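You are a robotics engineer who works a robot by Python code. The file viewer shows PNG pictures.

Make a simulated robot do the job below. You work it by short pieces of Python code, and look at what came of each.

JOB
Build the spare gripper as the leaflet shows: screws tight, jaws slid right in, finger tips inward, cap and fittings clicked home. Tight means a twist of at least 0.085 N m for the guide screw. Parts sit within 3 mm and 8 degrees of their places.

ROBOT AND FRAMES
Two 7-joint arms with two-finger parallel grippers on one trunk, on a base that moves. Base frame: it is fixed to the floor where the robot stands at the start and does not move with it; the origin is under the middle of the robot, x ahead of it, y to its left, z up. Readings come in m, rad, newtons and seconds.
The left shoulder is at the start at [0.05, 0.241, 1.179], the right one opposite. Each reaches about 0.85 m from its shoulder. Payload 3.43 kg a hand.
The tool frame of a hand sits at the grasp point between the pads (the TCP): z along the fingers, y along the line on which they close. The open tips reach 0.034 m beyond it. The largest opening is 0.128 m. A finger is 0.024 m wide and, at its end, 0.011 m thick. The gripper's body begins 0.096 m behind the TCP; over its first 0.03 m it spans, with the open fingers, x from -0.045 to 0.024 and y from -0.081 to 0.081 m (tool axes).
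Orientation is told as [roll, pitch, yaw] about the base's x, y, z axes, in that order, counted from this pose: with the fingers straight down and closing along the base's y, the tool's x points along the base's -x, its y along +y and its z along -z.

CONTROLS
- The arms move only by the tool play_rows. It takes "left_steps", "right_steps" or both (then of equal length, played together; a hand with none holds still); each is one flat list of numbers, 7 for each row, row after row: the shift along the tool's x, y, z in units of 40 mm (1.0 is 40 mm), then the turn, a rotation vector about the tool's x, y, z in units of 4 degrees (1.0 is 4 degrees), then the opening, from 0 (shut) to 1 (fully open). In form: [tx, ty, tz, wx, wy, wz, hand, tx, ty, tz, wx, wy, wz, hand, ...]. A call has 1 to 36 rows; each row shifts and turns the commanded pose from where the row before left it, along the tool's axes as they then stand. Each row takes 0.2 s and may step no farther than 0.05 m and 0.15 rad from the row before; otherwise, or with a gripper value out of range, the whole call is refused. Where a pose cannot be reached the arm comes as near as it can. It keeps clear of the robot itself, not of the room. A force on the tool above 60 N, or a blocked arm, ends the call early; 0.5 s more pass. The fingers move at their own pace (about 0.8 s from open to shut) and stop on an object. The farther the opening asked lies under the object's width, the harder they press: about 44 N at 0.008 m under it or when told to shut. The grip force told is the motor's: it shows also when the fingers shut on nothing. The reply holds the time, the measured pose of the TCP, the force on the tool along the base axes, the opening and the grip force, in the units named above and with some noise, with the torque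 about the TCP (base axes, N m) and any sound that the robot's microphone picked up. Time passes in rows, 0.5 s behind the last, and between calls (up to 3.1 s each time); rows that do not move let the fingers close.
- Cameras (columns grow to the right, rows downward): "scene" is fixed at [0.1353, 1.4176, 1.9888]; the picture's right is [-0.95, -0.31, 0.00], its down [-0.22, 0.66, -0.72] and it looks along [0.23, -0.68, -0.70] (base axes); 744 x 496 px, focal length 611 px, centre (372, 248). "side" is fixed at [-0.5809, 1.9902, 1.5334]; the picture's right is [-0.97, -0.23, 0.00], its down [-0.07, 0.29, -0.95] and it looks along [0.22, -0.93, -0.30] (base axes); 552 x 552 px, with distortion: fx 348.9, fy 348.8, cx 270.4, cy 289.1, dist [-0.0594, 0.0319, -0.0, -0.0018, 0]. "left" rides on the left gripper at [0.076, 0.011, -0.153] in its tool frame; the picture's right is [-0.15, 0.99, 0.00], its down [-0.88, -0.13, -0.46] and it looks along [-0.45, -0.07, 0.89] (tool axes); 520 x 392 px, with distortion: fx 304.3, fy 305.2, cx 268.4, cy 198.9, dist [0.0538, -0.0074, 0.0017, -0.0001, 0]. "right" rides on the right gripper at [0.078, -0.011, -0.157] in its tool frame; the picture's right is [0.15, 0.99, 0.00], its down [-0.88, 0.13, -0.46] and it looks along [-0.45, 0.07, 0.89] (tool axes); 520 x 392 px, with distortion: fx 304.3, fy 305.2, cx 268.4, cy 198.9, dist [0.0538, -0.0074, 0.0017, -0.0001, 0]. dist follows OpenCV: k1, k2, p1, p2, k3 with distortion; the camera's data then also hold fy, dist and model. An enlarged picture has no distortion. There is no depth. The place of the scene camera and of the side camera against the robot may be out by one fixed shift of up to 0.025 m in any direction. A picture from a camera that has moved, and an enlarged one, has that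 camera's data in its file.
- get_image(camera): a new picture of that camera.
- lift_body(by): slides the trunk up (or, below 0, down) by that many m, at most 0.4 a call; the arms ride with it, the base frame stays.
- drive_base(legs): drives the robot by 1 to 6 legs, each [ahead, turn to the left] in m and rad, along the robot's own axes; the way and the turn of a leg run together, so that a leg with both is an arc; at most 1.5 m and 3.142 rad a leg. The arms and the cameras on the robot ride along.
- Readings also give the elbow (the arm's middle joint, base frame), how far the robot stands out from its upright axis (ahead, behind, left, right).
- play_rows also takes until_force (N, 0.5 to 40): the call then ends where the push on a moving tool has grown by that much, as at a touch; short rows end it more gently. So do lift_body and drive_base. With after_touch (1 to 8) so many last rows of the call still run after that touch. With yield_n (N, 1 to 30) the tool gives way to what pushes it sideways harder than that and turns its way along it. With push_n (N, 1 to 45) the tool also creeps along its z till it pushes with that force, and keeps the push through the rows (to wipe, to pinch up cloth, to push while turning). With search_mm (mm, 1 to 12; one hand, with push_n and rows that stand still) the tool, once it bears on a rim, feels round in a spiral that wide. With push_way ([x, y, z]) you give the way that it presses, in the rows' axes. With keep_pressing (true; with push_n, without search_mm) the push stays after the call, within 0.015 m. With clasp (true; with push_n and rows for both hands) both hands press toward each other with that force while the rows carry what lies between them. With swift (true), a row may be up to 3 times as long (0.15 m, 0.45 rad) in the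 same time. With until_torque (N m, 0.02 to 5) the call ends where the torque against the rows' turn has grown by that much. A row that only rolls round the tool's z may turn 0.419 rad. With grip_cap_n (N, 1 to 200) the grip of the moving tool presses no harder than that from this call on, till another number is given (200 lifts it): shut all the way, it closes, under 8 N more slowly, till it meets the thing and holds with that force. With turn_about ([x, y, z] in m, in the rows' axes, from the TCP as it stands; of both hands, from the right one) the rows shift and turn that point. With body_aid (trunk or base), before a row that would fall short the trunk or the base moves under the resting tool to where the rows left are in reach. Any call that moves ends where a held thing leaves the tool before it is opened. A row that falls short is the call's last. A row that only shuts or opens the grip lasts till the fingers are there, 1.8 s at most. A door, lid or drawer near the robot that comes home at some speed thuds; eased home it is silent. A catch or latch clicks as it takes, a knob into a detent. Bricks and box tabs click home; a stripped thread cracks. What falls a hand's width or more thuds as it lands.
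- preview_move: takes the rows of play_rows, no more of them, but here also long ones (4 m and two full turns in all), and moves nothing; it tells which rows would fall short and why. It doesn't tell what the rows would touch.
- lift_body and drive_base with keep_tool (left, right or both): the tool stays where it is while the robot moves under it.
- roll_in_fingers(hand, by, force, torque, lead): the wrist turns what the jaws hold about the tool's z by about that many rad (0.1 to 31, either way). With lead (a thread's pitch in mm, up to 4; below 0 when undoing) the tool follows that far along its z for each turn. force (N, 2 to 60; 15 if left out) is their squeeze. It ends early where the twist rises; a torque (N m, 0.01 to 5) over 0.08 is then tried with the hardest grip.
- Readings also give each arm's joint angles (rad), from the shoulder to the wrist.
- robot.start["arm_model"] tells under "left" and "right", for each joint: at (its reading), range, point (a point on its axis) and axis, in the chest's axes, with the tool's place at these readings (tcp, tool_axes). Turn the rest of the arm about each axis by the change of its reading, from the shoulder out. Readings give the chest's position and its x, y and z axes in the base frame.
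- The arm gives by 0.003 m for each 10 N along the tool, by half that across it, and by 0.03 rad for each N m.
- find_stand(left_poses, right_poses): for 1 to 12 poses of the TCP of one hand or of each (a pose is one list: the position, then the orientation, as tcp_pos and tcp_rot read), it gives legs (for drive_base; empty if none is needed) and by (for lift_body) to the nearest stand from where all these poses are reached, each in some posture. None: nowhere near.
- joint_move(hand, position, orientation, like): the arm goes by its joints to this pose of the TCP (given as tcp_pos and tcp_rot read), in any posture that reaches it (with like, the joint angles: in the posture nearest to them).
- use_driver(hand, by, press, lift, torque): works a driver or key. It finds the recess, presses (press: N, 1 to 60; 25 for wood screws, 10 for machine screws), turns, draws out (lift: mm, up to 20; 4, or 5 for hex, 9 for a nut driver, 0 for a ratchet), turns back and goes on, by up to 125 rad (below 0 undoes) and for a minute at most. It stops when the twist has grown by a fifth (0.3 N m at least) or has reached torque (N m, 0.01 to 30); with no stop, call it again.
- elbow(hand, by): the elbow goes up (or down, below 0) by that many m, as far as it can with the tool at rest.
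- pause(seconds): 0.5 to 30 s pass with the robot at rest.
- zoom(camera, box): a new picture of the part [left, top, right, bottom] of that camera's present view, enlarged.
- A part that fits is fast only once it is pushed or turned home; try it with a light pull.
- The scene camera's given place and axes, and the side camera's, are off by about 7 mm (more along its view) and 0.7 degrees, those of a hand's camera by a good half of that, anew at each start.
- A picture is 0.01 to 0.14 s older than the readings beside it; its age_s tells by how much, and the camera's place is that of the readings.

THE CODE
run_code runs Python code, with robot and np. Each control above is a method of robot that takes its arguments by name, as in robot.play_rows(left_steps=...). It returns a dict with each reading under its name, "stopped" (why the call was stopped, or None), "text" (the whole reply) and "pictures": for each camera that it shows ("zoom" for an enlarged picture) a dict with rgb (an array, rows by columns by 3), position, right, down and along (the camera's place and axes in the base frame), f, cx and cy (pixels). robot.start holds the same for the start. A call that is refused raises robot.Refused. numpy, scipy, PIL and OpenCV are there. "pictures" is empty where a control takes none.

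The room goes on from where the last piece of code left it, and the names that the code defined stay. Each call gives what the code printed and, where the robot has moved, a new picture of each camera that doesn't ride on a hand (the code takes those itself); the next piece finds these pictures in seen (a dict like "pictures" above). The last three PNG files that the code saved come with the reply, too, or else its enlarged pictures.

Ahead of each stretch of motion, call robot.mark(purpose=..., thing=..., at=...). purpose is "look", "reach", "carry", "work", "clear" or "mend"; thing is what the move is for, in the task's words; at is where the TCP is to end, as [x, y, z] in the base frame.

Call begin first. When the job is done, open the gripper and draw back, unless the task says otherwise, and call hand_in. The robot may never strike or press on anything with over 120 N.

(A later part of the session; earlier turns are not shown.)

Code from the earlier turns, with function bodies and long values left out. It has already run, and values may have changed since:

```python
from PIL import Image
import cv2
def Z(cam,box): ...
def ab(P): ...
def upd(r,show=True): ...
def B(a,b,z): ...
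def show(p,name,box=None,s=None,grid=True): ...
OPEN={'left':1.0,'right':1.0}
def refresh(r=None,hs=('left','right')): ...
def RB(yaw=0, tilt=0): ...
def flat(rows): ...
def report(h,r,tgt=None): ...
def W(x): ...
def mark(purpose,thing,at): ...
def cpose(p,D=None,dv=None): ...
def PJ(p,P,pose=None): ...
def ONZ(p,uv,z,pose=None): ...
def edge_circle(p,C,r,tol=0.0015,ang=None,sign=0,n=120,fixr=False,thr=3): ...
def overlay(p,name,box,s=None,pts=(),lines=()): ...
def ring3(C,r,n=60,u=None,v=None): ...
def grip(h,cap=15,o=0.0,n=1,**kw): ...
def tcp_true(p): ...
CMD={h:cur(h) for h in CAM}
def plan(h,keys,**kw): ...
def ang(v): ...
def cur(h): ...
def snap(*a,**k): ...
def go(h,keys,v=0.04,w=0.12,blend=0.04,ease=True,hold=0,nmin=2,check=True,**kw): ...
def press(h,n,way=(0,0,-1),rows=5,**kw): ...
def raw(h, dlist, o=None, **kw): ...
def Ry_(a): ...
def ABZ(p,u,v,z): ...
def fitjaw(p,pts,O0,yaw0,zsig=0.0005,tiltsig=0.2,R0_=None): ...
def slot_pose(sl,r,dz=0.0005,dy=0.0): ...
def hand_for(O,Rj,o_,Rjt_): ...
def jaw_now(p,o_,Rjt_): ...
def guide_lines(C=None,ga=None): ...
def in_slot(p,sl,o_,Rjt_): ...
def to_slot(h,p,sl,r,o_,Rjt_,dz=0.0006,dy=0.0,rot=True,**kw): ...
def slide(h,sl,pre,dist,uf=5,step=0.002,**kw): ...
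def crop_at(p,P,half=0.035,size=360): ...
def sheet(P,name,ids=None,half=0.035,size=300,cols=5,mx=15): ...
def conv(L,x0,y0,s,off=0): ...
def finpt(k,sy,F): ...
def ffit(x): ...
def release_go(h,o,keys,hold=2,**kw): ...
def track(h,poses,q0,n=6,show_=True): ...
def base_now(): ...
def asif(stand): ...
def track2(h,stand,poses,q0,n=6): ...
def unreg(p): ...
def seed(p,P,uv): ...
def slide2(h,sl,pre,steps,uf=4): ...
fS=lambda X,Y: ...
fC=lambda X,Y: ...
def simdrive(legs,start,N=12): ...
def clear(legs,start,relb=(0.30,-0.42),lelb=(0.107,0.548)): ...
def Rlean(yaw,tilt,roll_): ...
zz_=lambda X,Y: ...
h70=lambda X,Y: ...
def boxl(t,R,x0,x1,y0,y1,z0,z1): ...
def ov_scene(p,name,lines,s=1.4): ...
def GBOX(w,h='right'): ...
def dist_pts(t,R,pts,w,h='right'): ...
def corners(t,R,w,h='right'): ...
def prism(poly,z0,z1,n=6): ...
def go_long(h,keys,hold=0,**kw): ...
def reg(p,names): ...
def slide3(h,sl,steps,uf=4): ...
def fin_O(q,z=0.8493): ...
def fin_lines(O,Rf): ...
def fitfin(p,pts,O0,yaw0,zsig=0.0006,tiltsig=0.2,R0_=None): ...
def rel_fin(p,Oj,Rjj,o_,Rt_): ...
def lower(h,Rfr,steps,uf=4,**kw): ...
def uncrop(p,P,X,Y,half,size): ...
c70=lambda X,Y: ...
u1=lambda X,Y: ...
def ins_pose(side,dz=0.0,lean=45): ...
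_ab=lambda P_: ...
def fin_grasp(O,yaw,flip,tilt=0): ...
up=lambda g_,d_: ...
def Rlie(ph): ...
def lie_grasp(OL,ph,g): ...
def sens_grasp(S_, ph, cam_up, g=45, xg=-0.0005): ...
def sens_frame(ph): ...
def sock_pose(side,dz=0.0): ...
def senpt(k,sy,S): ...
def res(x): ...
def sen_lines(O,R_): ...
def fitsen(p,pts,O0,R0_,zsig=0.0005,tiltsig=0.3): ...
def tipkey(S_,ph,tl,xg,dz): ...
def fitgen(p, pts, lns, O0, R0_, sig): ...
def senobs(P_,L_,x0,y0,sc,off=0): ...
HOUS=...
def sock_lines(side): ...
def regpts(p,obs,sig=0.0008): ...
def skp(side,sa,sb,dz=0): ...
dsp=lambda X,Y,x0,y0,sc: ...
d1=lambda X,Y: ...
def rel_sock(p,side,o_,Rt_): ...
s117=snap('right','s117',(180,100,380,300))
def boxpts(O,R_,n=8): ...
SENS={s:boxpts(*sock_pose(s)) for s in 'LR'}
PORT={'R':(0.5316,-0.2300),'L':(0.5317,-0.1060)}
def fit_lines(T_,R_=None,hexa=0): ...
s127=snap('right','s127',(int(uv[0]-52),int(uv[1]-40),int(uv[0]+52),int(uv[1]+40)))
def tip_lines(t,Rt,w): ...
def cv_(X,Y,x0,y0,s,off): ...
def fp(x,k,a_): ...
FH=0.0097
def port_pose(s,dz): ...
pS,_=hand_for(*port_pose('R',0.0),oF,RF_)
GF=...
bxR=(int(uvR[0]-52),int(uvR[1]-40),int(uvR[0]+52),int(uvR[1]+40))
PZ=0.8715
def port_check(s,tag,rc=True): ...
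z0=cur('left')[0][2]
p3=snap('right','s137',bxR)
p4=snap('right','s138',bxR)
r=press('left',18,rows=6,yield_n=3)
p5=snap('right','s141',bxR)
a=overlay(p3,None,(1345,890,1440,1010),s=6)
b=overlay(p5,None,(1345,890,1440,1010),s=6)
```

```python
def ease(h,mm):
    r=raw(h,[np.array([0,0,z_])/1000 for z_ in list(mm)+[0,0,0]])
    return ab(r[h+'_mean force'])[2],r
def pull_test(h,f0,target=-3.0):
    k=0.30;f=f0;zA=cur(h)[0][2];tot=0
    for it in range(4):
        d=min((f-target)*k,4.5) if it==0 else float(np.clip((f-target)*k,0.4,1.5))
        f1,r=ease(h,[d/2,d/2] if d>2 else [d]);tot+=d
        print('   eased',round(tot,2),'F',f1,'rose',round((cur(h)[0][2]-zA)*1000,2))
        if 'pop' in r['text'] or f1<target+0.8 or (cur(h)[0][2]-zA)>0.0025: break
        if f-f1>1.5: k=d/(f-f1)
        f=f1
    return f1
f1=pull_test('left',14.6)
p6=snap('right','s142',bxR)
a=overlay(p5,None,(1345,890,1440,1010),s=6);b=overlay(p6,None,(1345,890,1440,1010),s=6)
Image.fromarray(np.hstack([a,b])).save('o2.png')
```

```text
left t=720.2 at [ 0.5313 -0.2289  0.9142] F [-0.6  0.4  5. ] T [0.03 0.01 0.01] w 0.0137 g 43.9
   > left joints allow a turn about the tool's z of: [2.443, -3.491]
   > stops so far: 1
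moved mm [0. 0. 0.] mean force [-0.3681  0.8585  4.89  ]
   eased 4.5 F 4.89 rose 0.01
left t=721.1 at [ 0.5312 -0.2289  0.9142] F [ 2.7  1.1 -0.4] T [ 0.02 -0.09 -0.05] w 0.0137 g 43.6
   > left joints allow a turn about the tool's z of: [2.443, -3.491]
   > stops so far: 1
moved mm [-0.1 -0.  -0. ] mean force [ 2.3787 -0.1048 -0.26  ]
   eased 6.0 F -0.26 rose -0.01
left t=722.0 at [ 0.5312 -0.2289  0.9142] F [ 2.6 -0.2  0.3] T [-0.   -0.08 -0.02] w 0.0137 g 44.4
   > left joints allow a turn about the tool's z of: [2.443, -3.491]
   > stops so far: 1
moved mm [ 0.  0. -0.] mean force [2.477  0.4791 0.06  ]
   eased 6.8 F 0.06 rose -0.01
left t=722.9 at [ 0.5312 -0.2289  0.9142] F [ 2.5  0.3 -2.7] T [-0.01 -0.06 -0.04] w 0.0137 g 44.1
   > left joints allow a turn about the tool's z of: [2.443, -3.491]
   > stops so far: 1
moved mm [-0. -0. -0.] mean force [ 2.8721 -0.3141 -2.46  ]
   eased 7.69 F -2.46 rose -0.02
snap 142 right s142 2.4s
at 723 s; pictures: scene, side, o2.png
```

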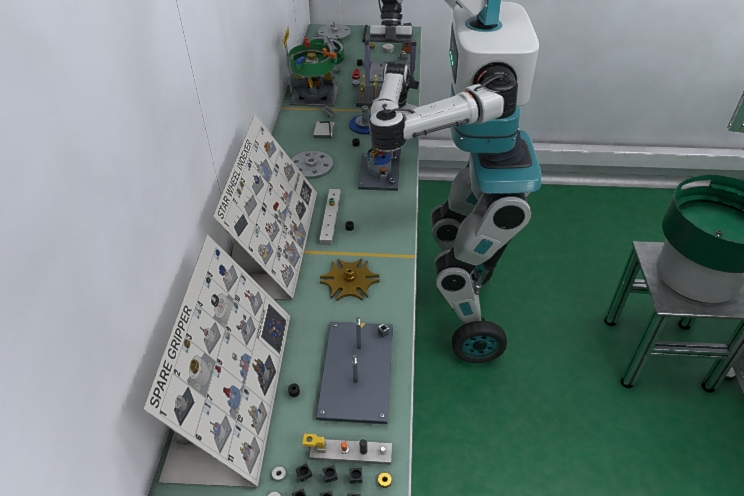

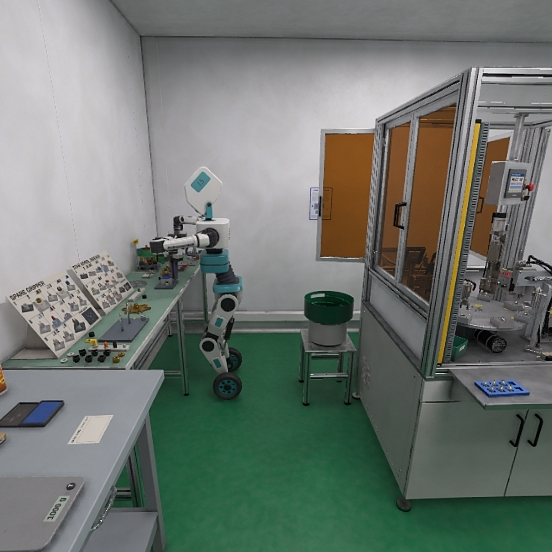

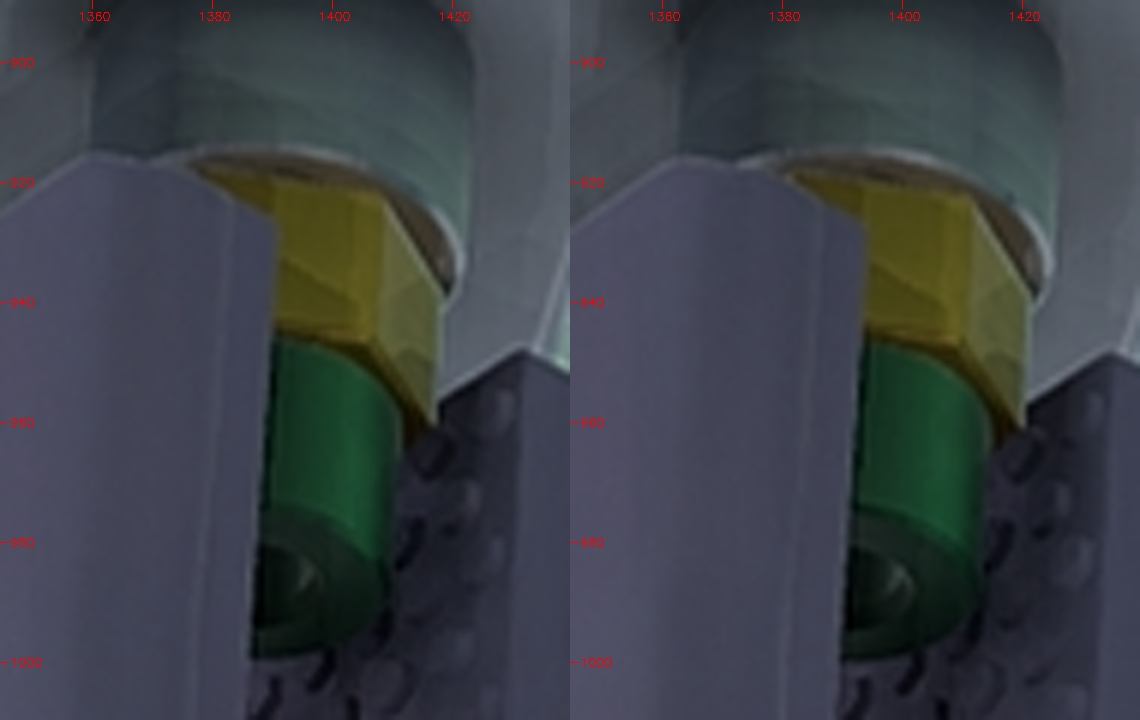

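```python
p,R=CMD['left']
F2=B(0.6994,0.013,0.8846);R2=RB(120,0)
hov2=F2+np.array([0,0,0.034+0.009])
keys=[(p+np.array([0,0,0.075]),R,W(0.021)),(B(0.545,-0.212,1.04),RB(66,0),W(0.024)),(B(0.64,-0.08,1.04),RB(100,0),W(0.025)),(hov2+np.array([0,0,0.045]),R2,W(0.025)),(hov2,R2,W(0.025))]
rows,ps=plan('left',keys,v=0.04,blend=0.03)
print(len(rows),[float(dist_pts(q_[0],q_[1],GF,0.025,'left')[0]) for q_ in ps])
assert min(dist_pts(q_[0],q_[1],GF,0.025,'left')[0] for q_ in ps)>12
mark('clear','fitting',keys[0][0])
mark('reach','fitting',F2+np.array([0,0,0.025]))
r=release_go('left',W(0.021),keys,hold=2,v=0.04,blend=0.03)
s143=snap('left','s143',(210,110,350,240))
c=PJ(s143,F2)
box=(c[0]-120,c[1]-130,c[0]+120,c[1]+110)
a=overlay(s143,None,box,s=2.9,lines=fit_lines(F2))
p7=snap('right','s144',(220,150,324,230))
b=overlay(p7,None,(1240,860,1460,1080),s=696/220)
Image.fromarray(np.hstack([cv2.resize(a,(696,696)),cv2.resize(b,(696,696))])).save('o.png')
```

```text
18 [20.3, 20.6, 23.4, 33.0, 36.8, 39.0, 39.0, 39.0, 40.7, 51.2, 67.0, 81.7, 93.0, 110.1, 129.6, 144.7, 146.7, 139.1]
left t=727.7 at [0.7    0.0106 0.9287] err mm [ 0.6 -2.4  1.1] deg [-0.15  0.23 -0.07] F [ 0.4 -0.3 -0.2] T [-0.    0.02 -0.03] w 0.0248 g 0.1
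   > left joints allow a turn about the tool's z of: [2.618, -3.316]
   > stops so far: 1
snap 143 left s143 4.4s
snap 144 right s144 1.5s
at 728 s; pictures: scene, side, o.png
```

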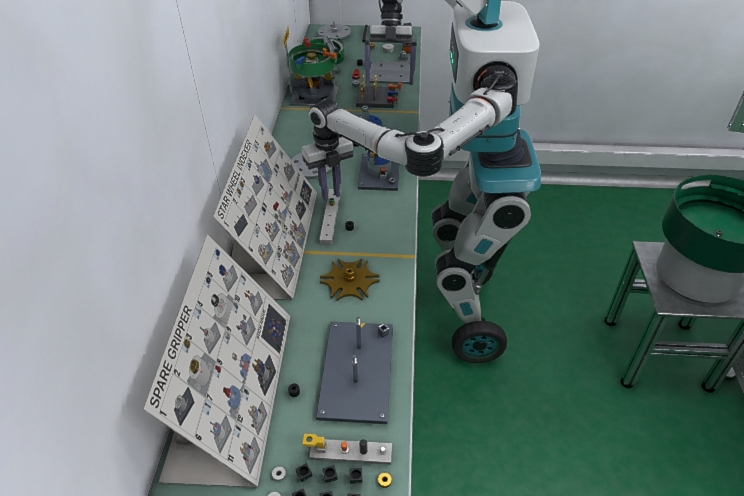

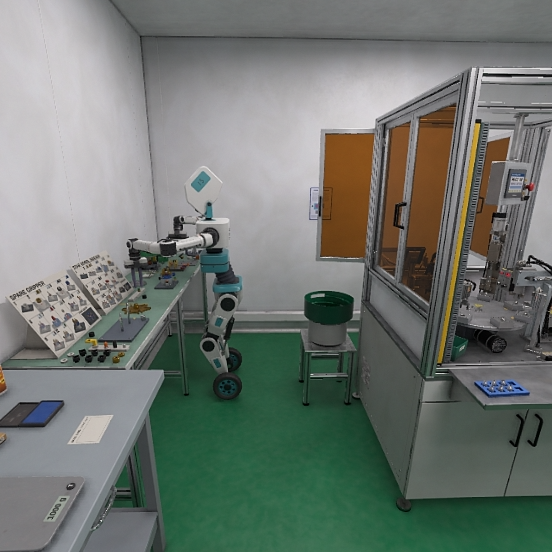

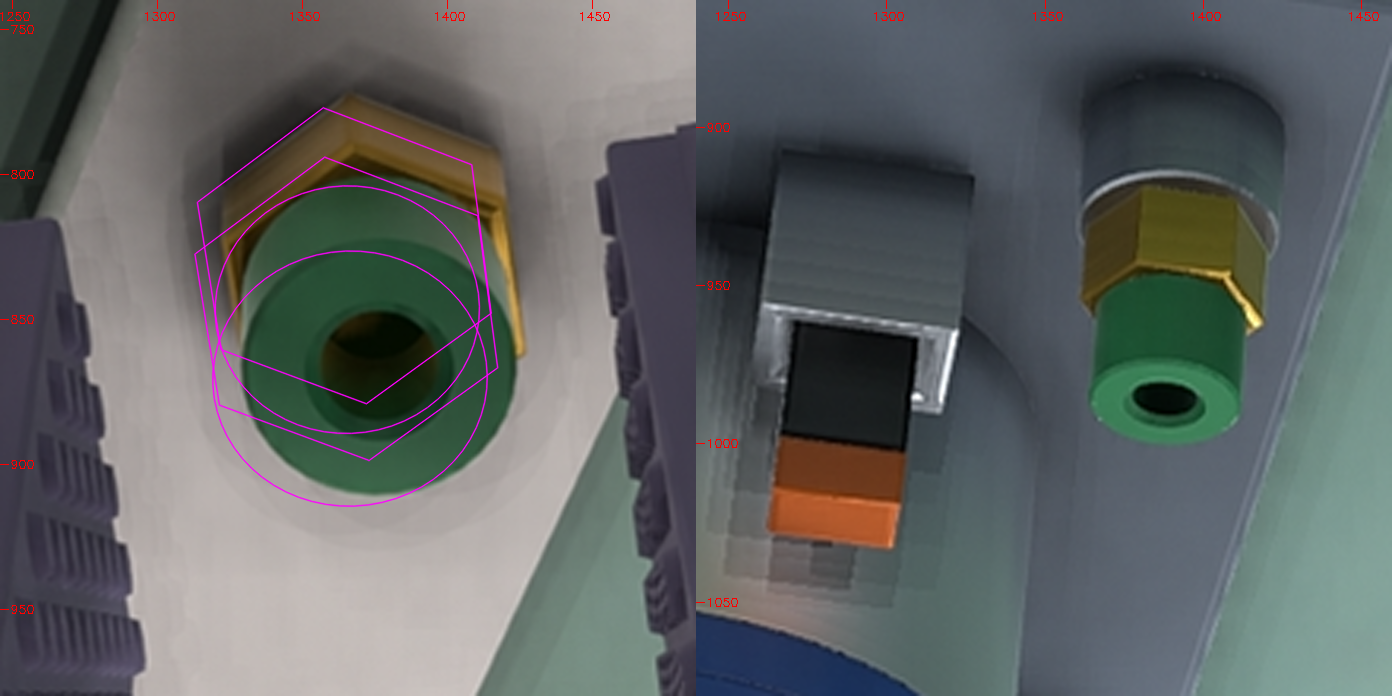

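```python
def fit_top(p_,guess,tol=0.0008):
    y=ang(cpose(p_)[0]-guess)
    e=edge_circle(p_,guess,0.007,tol=tol,ang=[(y+135,y+225),(y-40,y+40)],fixr=True);print('top',ab(e['C']),round(e['rms'],3),e['n']);return e['C']
g=ONZ(s143,np.array([int(c[0]-120)+380/2.9,int(c[1]-130)+367/2.9]),0.8846)
F2=fit_top(s143,g,0.0005)
t,Rt=tcp_true(s143);p,R=CMD['left'];err=t-p;print('err',ab(err)*1000)
tg=F2+np.array([0,0,0.034-0.0088])
r=go('left',[(tg-0.4*err,R,W(0.021))],hold=1)
s145=snap('left','s145',(210,110,350,240))
t,Rt=tcp_true(s145);print('tip',ab(t+Rt[:,2]*0.034))
c=PJ(s145,F2)
overlay(s145,'o.png',(c[0]-120,c[1]-130,c[0]+120,c[1]+110),s=3,lines=fit_lines(F2));print(int(c[0]-120),int(c[1]-130))
```

```text
top [0.6983 0.0119 0.8846] 0.014 50
err [ 0.4 -2.1  0.8]
left t=728.6 at [0.6989 0.012  0.911 ] err mm [ 0.8 -0.7  1.5] deg [-0.14  0.18 -0.14] F [ 0.7 -0.7 -0.1] T [-0.04 -0.03  0.01] w 0.0208 g 0.1
   > left joints allow a turn about the tool's z of: [2.618, -3.316]
   > stops so far: 1
snap 145 left s145 7.1s
tip [0.6988 0.0119 0.877 ]
1255 773
at 729 s; pictures: scene, side, o.png
```

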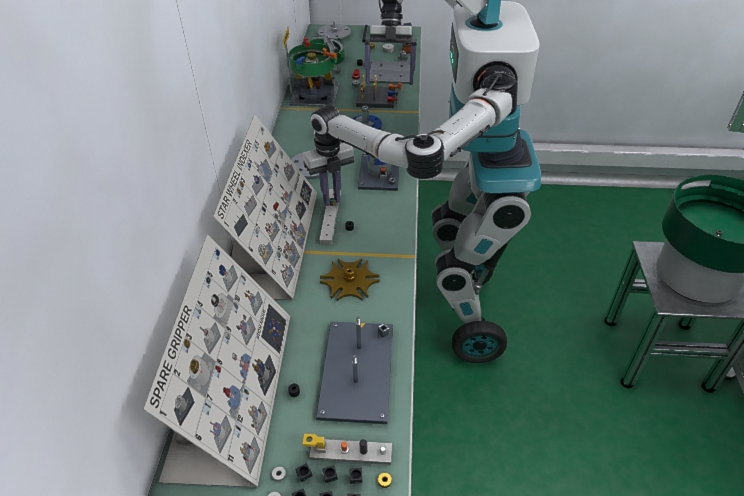

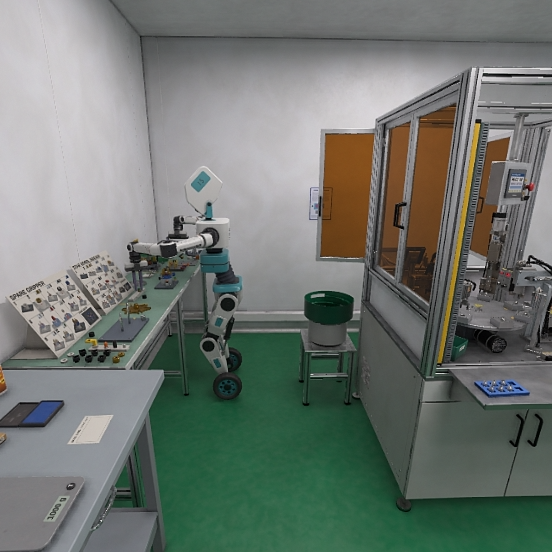

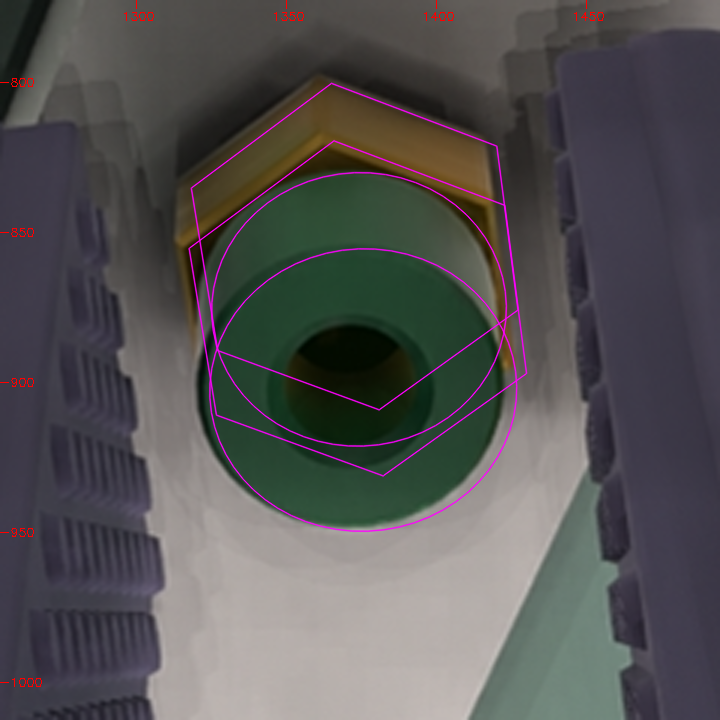

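```python
r=raw('left',[np.array([0,0,-0.001]),np.zeros(3),np.zeros(3)],o=None) if False else None
R=CMD['left'][1]
rows=[list(R.T@np.array([0,0,-0.001])/0.04)+[0,0,0,OPEN['left']],[0]*6+[0.0],[0]*6+[0.0]]
r=upd(robot.play_rows(left_steps=flat(rows),grip_cap_n=45));OPEN['left']=0.0;refresh(r);report('left',r)
CMD['left']=(CMD['left'][0]-np.array([0,0,0.001]),R)
s146=snap('left','s146',(210,110,350,240))
t,Rt=tcp_true(s146);print('tip',ab(t+Rt[:,2]*0.034))
C2=fit_top(s146,ONZ(s146,np.array([1371.5,904]),0.8846),0.0005)
oF=Rt.T@(C2-t);RF_=Rt.T@Ry_(0);print('in hand',oF*1000)
overlay(s146,'o.png',(1250,770,1490,1010),s=3,lines=fit_lines(C2))
```

```text
left t=729.5 at [0.698  0.0122 0.91  ] F [-0.5  0.9  0.9] T [-0.02 -0.03  0.02] w 0.0135 g 43.8
   > left joints allow a turn about the tool's z of: [2.618, -3.316]
   > stops so far: 1
snap 146 left s146 4.0s
tip [0.6979 0.0121 0.876 ]
top [0.6979 0.0121 0.8846] 0.016 39
in hand [ 0.00964  0.02193 25.35451]
at 730 s; pictures: scene, side, o.png
```

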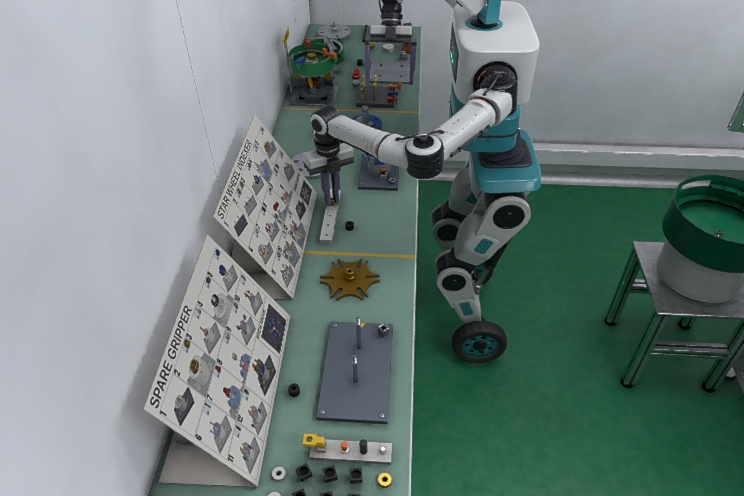

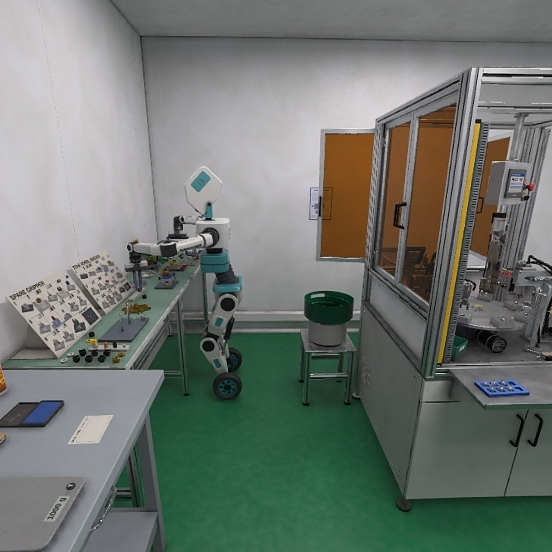

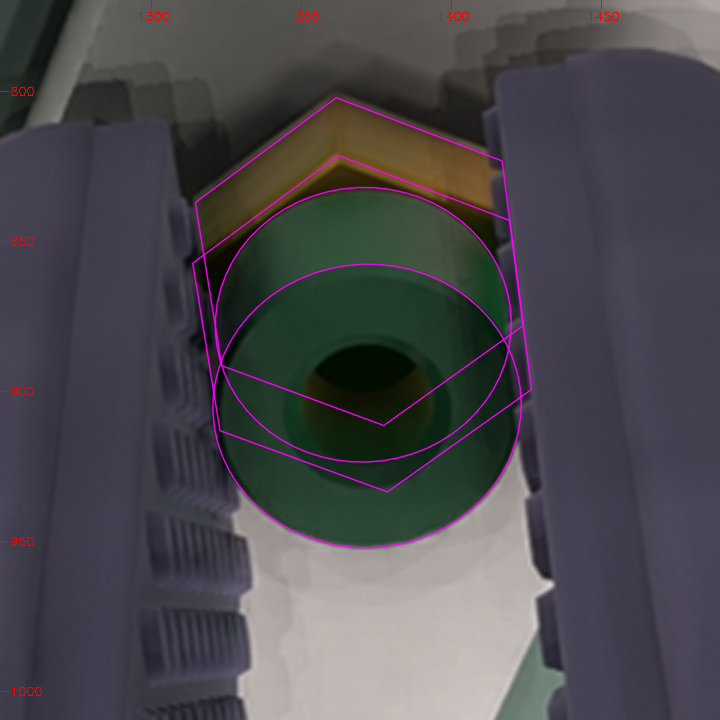

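```python
PORT['L']=(0.5317,-0.1064)
pH,RH=hand_for(*port_pose('L',0.021),oF,RF_)
pS,_=hand_for(*port_pose('L',0.0),oF,RF_)
p,R=CMD['left']
keys=[(p+np.array([0,0,0.06]),R,None),(pH+np.array([0,0,0.04]),RH,None),(pH,RH,None)]
rows,ps=plan('left',keys,v=0.035,blend=0.03)
OB=np.vstack([GF,SENS['L'],HOUS])
print(len(rows),[(round(min(np.linalg.norm(OB-(q_[0]-[0,0,0.053]),axis=1))*1000),float(dist_pts(q_[0],q_[1],OB,0.014,'left')[0])) for q_ in ps])
print([np.round(ab(q_[0]-p)*1000).tolist() for q_ in ps[:4]])
mark('carry','fitting',pS)
r=go('left',keys,v=0.035,blend=0.03,hold=2)
s147=snap('left','s147',(200,100,360,240))
On,Rn=jaw_now(s147,oF,RF_);PC=B(*PORT['L'],PZ)
ls=fit_lines(On,Rn)+[ring3(PC,0.0096),ring3(PC,0.0044)]
a=overlay(s147,None,(1250,690,1490,980),s=2.8,lines=ls);b=overlay(s147,None,(1250,690,1490,980),s=2.8)
Image.fromarray(np.hstack([a,b])).save('o.png')
show(Z('scene',[375,155,410,192]),'z.png')
```

```text
11 [(183, 133.6), (183, 146.5), (168, 138.1), (139, 110.2), (112, 83.6), (86, 59.9), (61, 38.7), (42, 25.4), (30, 22.5), (27, 18.5), (27, 12.0)]
[[0.0, 0.0, 10.0], [-0.0, -0.0, 32.0], [-12.0, -8.0, 58.0], [-37.0, -26.0, 61.0]]
left t=731.5 at [ 0.5955 -0.0601  0.975 ] err mm [63.6 46.2 40. ] deg [ 0.2  -0.41  0.04] F [ 0.2  0.  -1.8] T [-0.04 -0.01  0.01] w 0.0000 g 33.6
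   > left joints allow a turn about the tool's z of: [2.967, -2.967]
   > stops so far: 1
   > stopped in row 8 (left hand): the held thing left the tool; the commanded pose is now the measured one
   STOPPED stopped in row 8 (left hand): the held thing left the tool; the commanded pose is now the measured one
snap 147 left s147 4.4s
at 732 s; pictures: scene, side, o.png, z.png
```

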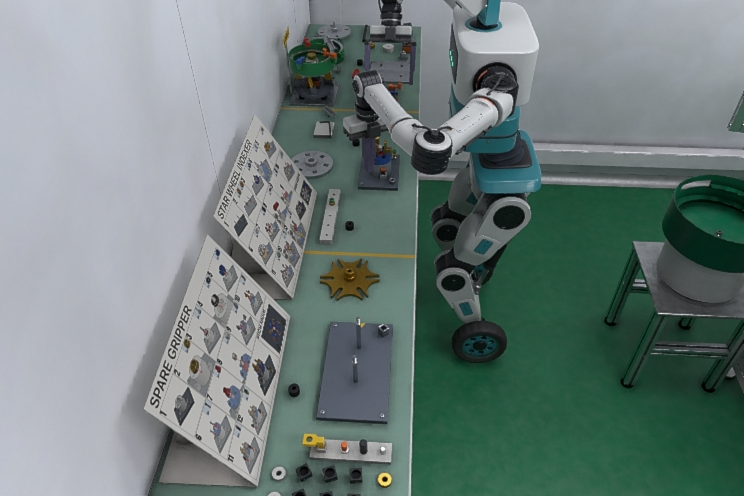

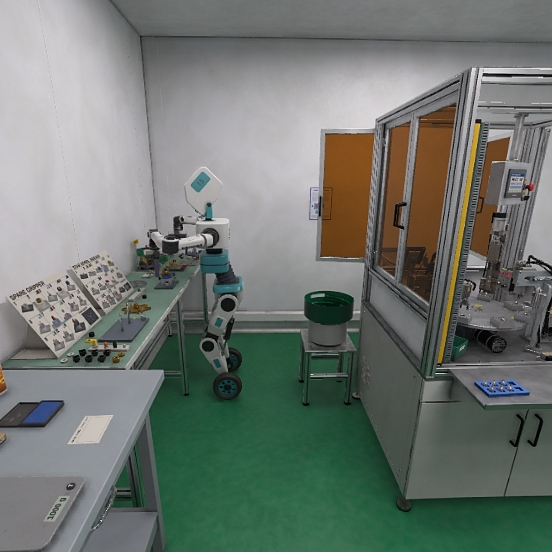

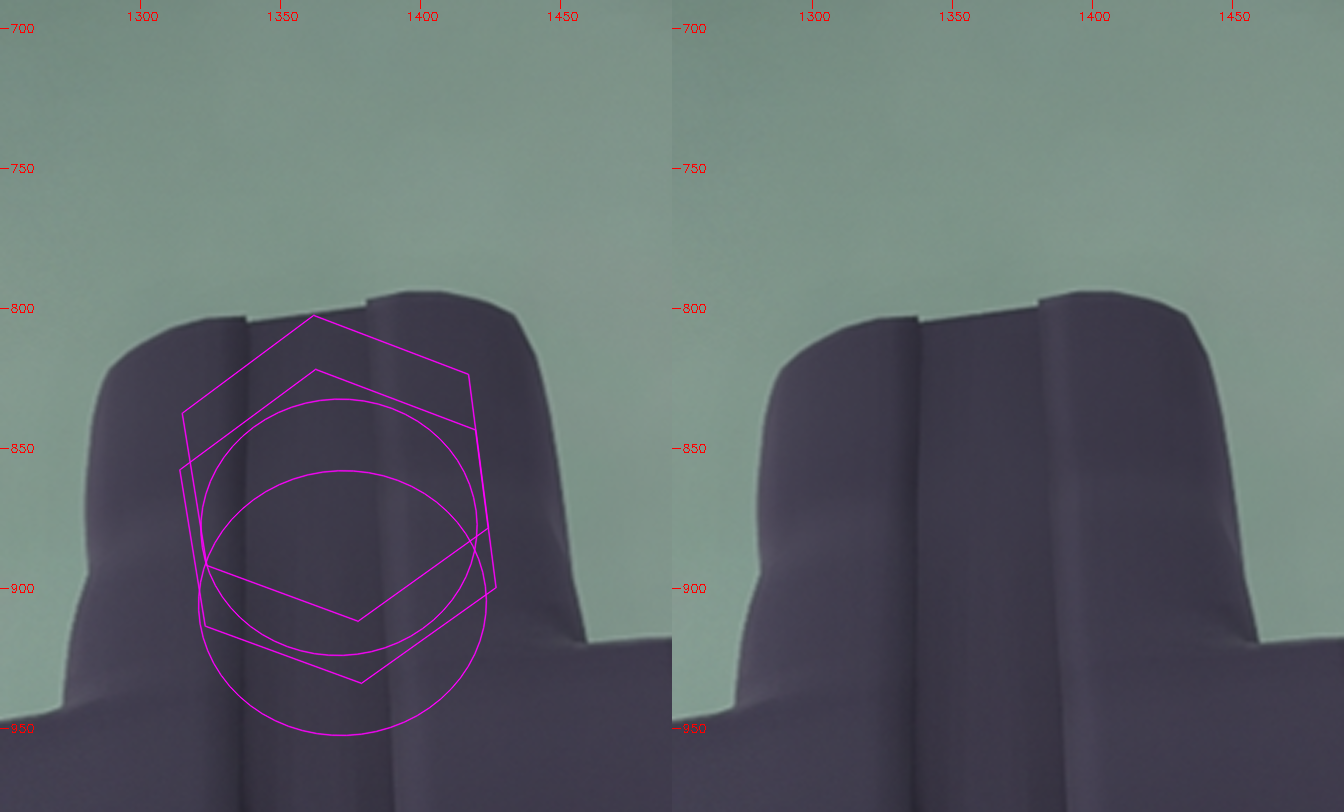

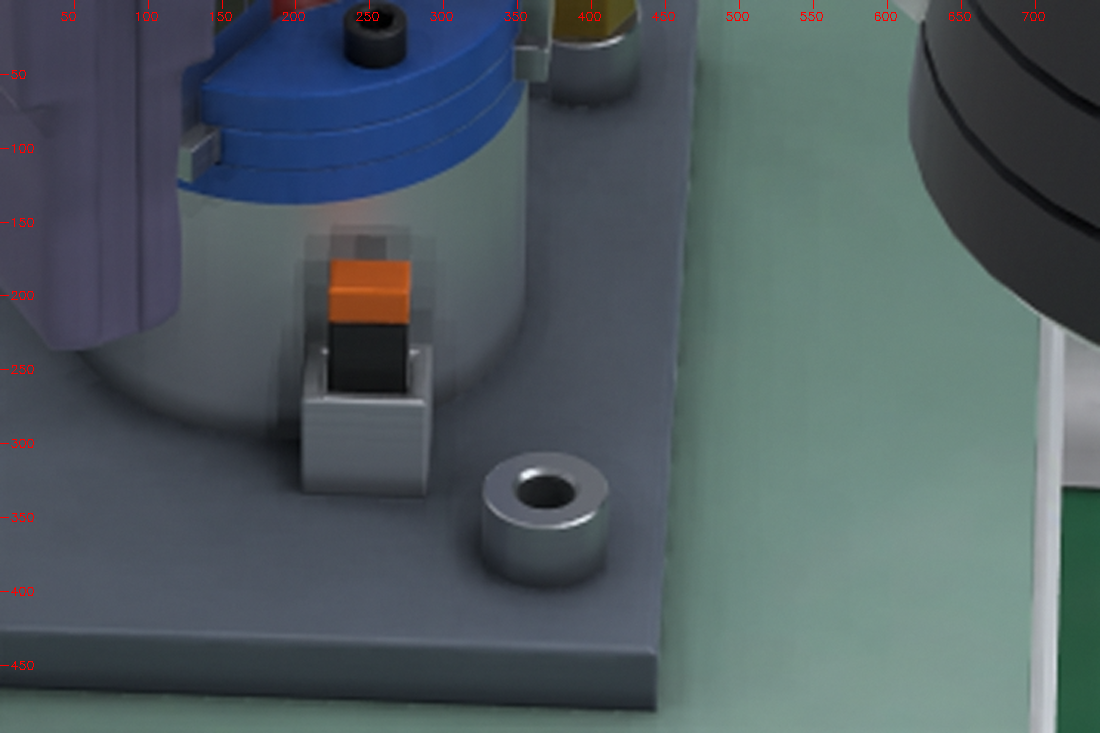

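```python
print(r['text'])
show(Z('scene',[312,180,362,250]),'z.png')
uv=PJ(s117,F2)/5
s148=snap('right','s148',(int(uv[0]-52),int(uv[1]-45),int(uv[0]+52),int(uv[1]+35)))
c=PJ(s148,F2)
a=overlay(s148,None,(c[0]-70,c[1]-130,c[0]+70,c[1]+50),s=4.5,lines=fit_lines(F2))
b=overlay(s127,None,(c[0]-70,c[1]-130,c[0]+70,c[1]+50),s=4.5)
Image.fromarray(np.hstack([a,b])).save('o.png')
```

```text
time_s: 731.5
left_tcp_pos: [0.5916, 0.0907, 0.9753]
left_tcp_rot: [-0.003, 0.003, 2.344]
left_wrist_force: [0.2, 0.1, -1.8]
left_ft_torque: [-0.04, -0.02, 0.01]
left_gripper_width: 0.0
left_finger_force: 33.6
left_joint angles: [1.578, 0.991, -1.468, 2.11, -1.513, 1.66, 0.017]
left_elbow: [0.3691, 0.2944, 1.1817]
right_tcp_pos: [0.6518, -0.2956, 1.0367]
right_tcp_rot: [-0.003, -0.527, 1.827]
right_wrist_force: [0.8, -0.4, -0.4]
right_ft_torque: [-0.01, 0.02, -0.01]
right_gripper_width: 0.1281
right_finger_force: 0.1
right_joint angles: [1.719, 1.255, -1.487, 2.33, 1.983, -1.222, -0.457]
right_elbow: [0.6097, -0.7011, 1.2004]
left joints allow a turn about the tool's z of: [2.967, -2.967]
trunk travel left (down, up): [-0.351, 0.05]
robot x, y, heading: [0.2924, -0.2451, 0.307]
stands out: [0.454, 0.28, 0.551, 0.59]
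chest position: [0.2945, -0.2438, 1.1789]
chest axes: [[0.9536, 0.301, -0.0004], [-0.301, 0.9536, -0.0004], [0.0003, 0.0005, 1.0]]
stops so far: 1
stopped in row 8 (left hand): the held thing left the tool; the commanded pose is now the measured one
snap 148 right s148 3.1s
at 732 s; pictures: z.png, o.png
```

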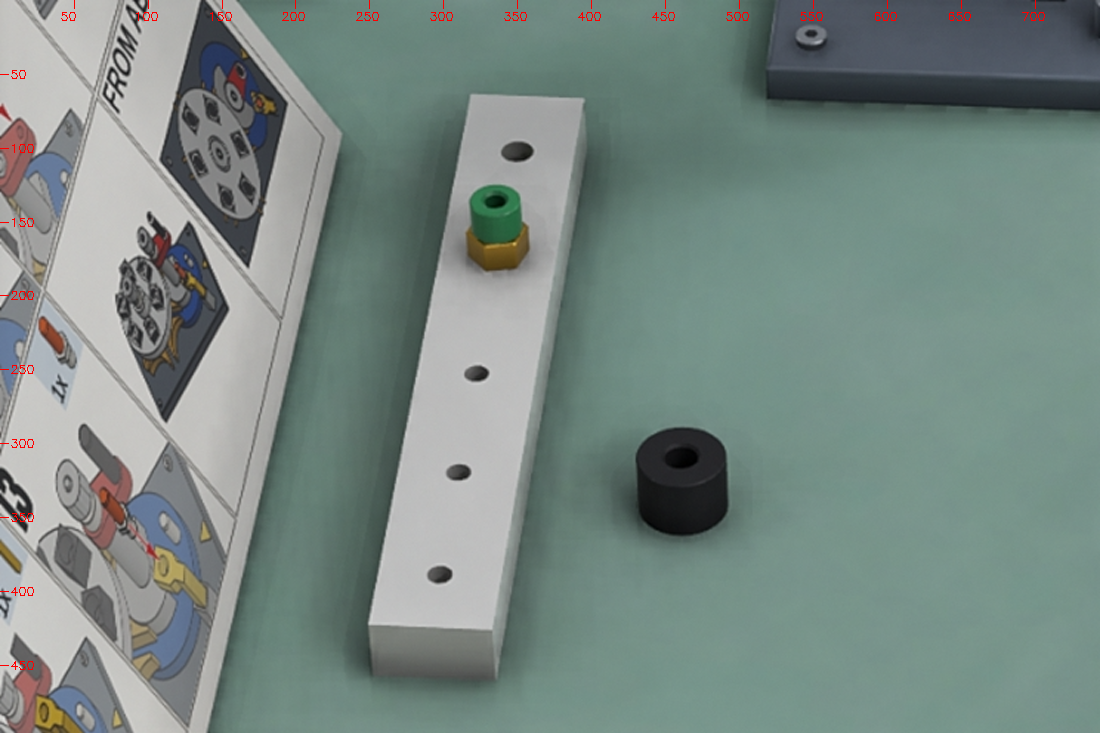

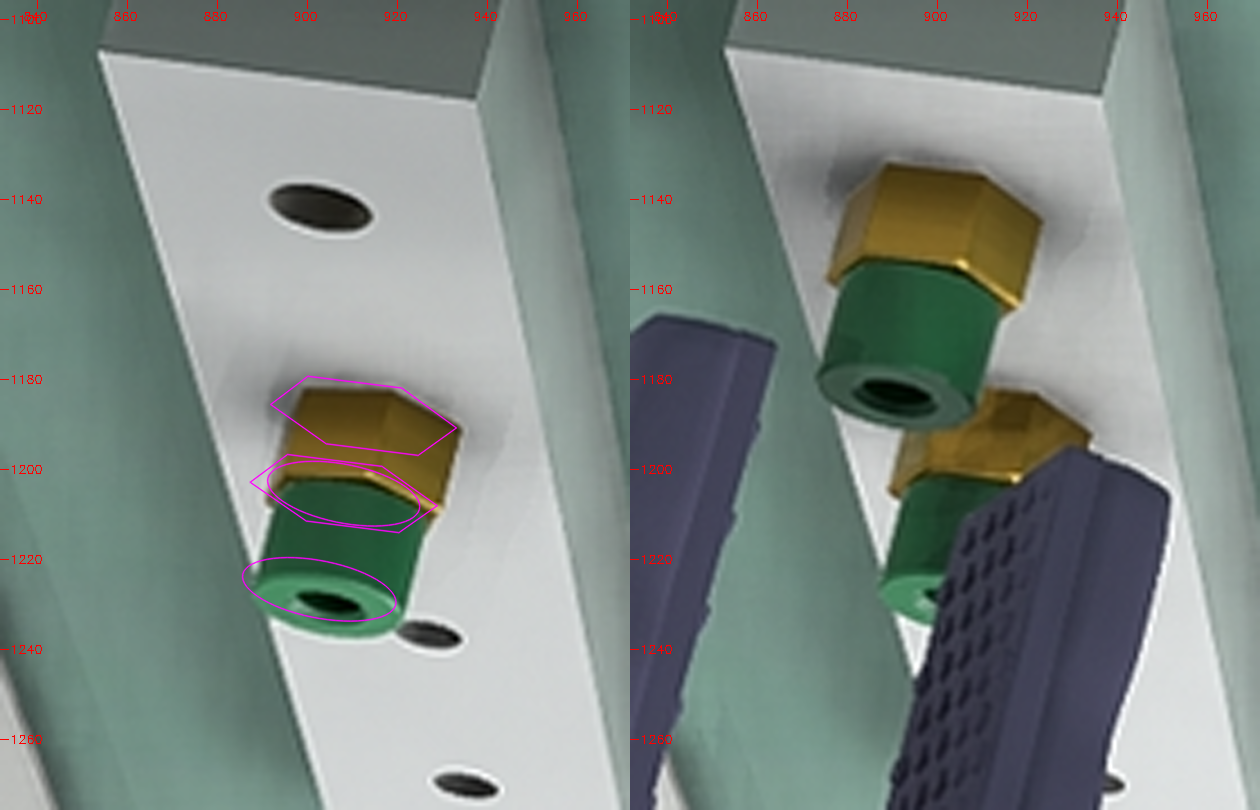

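```python
CMD['left']=(cur('left')[0],R2)
F2=B(0.6982,0.012,0.8848)
hov2=F2+np.array([0,0,0.034+0.007])
mark('mend','fitting',F2+np.array([0,0,0.034-0.0145]))
r=go('left',[(hov2+np.array([0,0,0.04]),R2,W(0.026)),(hov2,R2,W(0.026))],blend=0.035,hold=2)
s149=snap('left','s149',(210,110,350,240))
c=PJ(s149,F2)
box=(int(c[0]-120),int(c[1]-130),int(c[0]-120)+240,int(c[1]-130)+240);print(box)
a=overlay(s149,None,box,s=3,lines=fit_lines(F2));b=overlay(s149,None,box,s=3)
Image.fromarray(np.hstack([a,b])).save('o.png')
```

```text
left t=733.2 at [0.7    0.0114 0.9257] err mm [ 1.8 -0.6 -0.1] deg [ 0.13 -0.1   0.09] F [ 0.3 -0.7  0.6] T [-0.03 -0.    0.03] w 0.0258 g 0.1
   > left joints allow a turn about the tool's z of: [2.618, -3.316]
   > stops so far: 1
snap 149 left s149 4.0s
(1260, 740, 1500, 980)
at 733 s; pictures: scene, side, o.png
```

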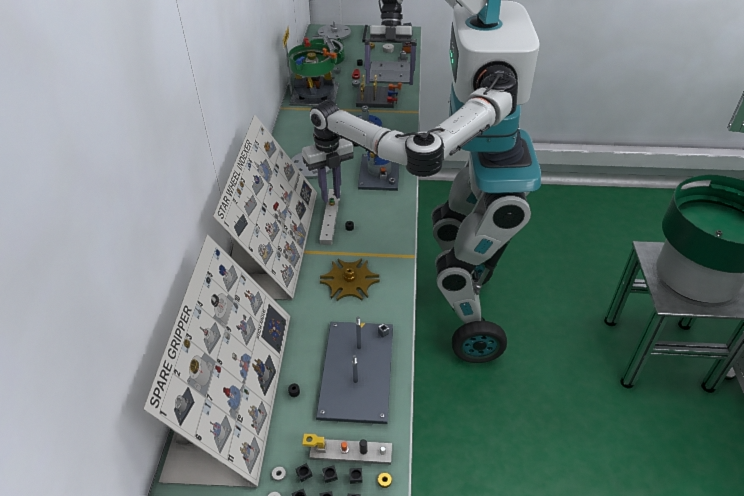

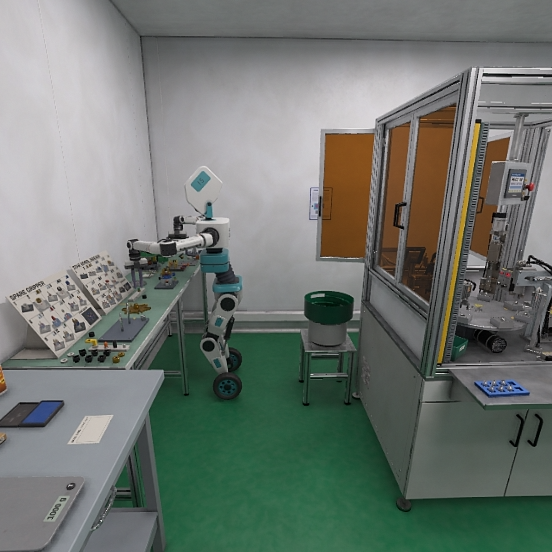

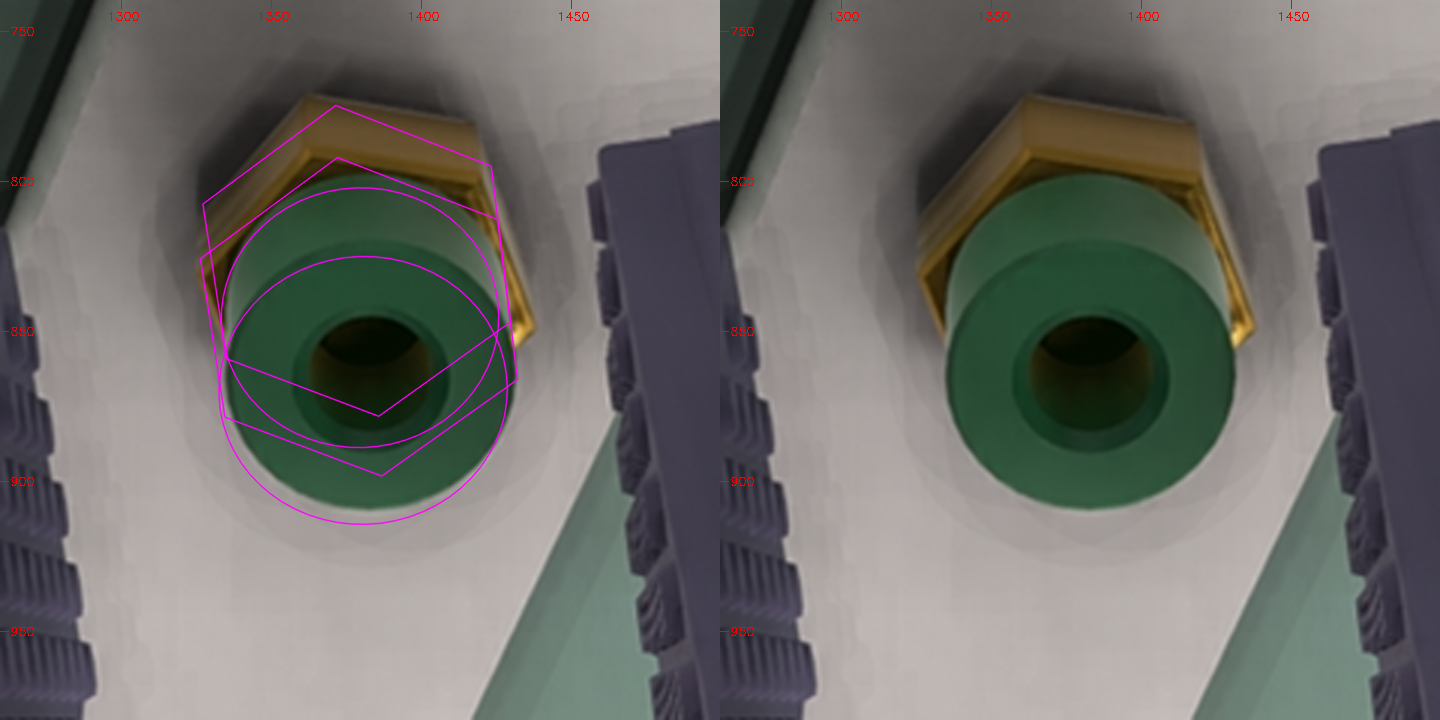

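```python
F2=fit_top(s149,ONZ(s149,np.array(cv_(1090,375,1260,740,3,720)),0.8846),0.0005)
an=[ang(ONZ(s149,np.array(cv_(X,Y,1260,740,3,720)),0.8846-FH)-F2) for X,Y in ((1030,150),(1199,185),(1255,327),(918,273))]
print(np.round(an,1));hexa=np.mean([(a_+20)%60-20 for a_ in an]);print(hexa)
R2b=RB(120+hexa,0)
t,Rt=tcp_true(s149);p,R=CMD['left'];err=t-p;print('err',ab(err)*1000)
tg=F2+np.array([0,0,0.034-0.0145])
r=go('left',[(tg-0.4*err,R2b,W(0.022))],hold=1,nmin=4)
s150=snap('left','s150',(210,110,350,240))
t,Rt=tcp_true(s150);print('tip',ab(t+Rt[:,2]*0.034))
c=PJ(s150,F2);box=(int(c[0]-120),int(c[1]-130),int(c[0]-120)+240,int(c[1]-130)+240);print(box)
a=overlay(s150,None,box,s=3,lines=fit_lines(F2,hexa=hexa))
s151=snap('right','s151',(int(uv[0]-52),int(uv[1]-45),int(uv[0]+52),int(uv[1]+35)))
c=PJ(s151,F2);b=overlay(s151,None,(c[0]-60,c[1]-80,c[0]+60,c[1]+40),s=6)
Image.fromarray(np.hstack([a,cv2.resize(b,(720,720))])).save('o.png')
```

```text
top [0.6981 0.0112 0.8846] 0.019 46
[ -48.4 -109.  -166.1   10.9]
11.866763030186606
err [ 1.5 -0.5 -0.1]
left t=734.3 at [0.6971 0.0104 0.9039] err mm [-0.5 -1.  -0.3] deg [ 0.09  0.01 -0.07] F [0.8 0.1 0.5] T [ 0.    0.01 -0.02] w 0.0219 g 0.0
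   > left joints allow a turn about the tool's z of: [2.793, -3.142]
   > stops so far: 1
snap 150 left s150 4.2s
tip [0.6971 0.0104 0.8699]
(1242, 794, 1482, 1034)
snap 151 right s151 2.2s
at 734 s; pictures: scene, side, o.png
```

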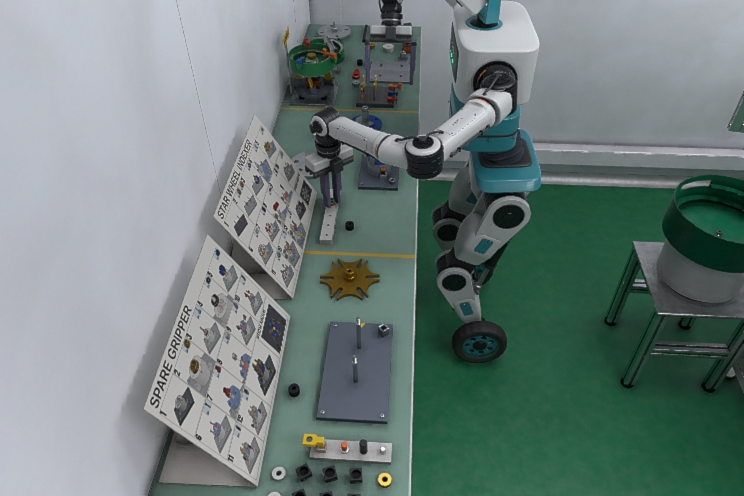

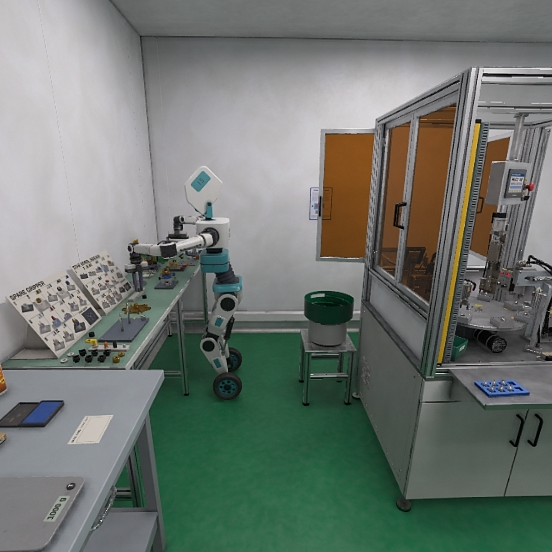

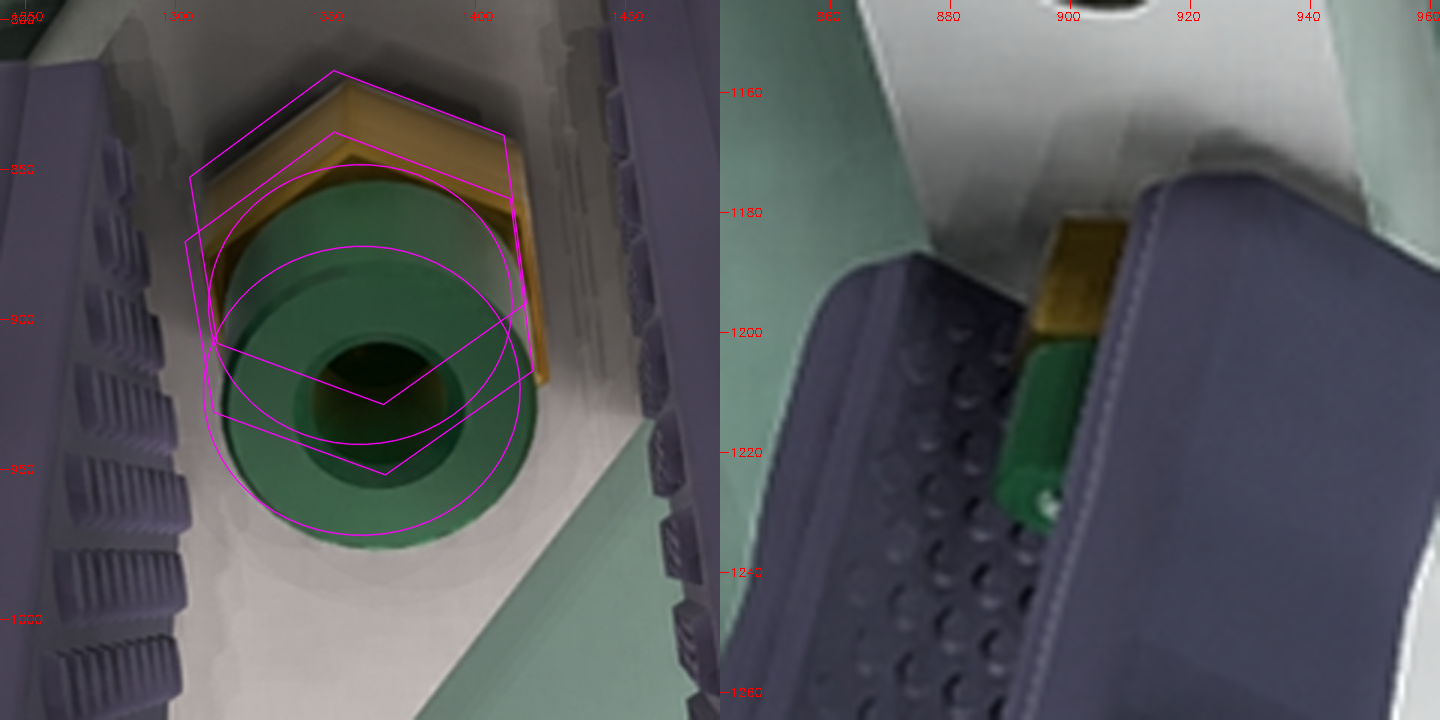

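```python
r=grip('left',50,0.0,n=2)
s152=snap('left','s152',(210,110,350,240))
t,Rt=tcp_true(s152);print('tip',ab(t+Rt[:,2]*0.034))
C2=fit_top(s152,ONZ(s152,np.array([1371.5,929]),0.8846),0.0005)
oF=Rt.T@(C2-t);RF_=Rt.T@Ry_(hexa);print('in hand',oF*1000)
mark('carry','fitting',hand_for(*port_pose('L',0.0),oF,RF_)[0])
r=lower('left',Ry_(0),[-1.5,-2.5,-3.5,-4,-4.5],uf=12,yield_n=2)
s153=snap('left','s153',(210,110,350,240))
a=overlay(s152,None,(1250,790,1490,1030),s=3,lines=fit_lines(*jaw_now(s152,oF,RF_)))
b=overlay(s153,None,(1250,790,1490,1030),s=3,lines=fit_lines(*jaw_now(s153,oF,RF_)))
Image.fromarray(np.hstack([a,b])).save('o.png')
```

```text
left t=735.3 at [0.6971 0.0104 0.9042] F [-0.4 -0.8  0. ] T [ 0.01 -0.01  0.02] w 0.0139 g 44.3
   > left joints allow a turn about the tool's z of: [2.793, -3.142]
   > stops so far: 1
snap 152 left s152 4.0s
tip [0.6971 0.0105 0.8702]
top [0.6962 0.0111 0.8846] 0.034 41
in hand [-1.06775  0.27172 19.61723]
left t=736.7 at [0.6981 0.0108 0.9193] F [ 0.1  0.8 -0.7] T [-0.01  0.01  0.05] w 0.0139 g 44.2
   > left joints allow a turn about the tool's z of: [2.793, -3.142]
   > stops so far: 1
moved mm [ 1.   0.3 15.1] mean force None
frame: moved [ 1.   0.3 15.1] F [ 0.1  0.8 -0.7] T [-0.01  0.01  0.05]
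snap 153 left s153 3.7s
at 737 s; pictures: scene, side, o.png
```

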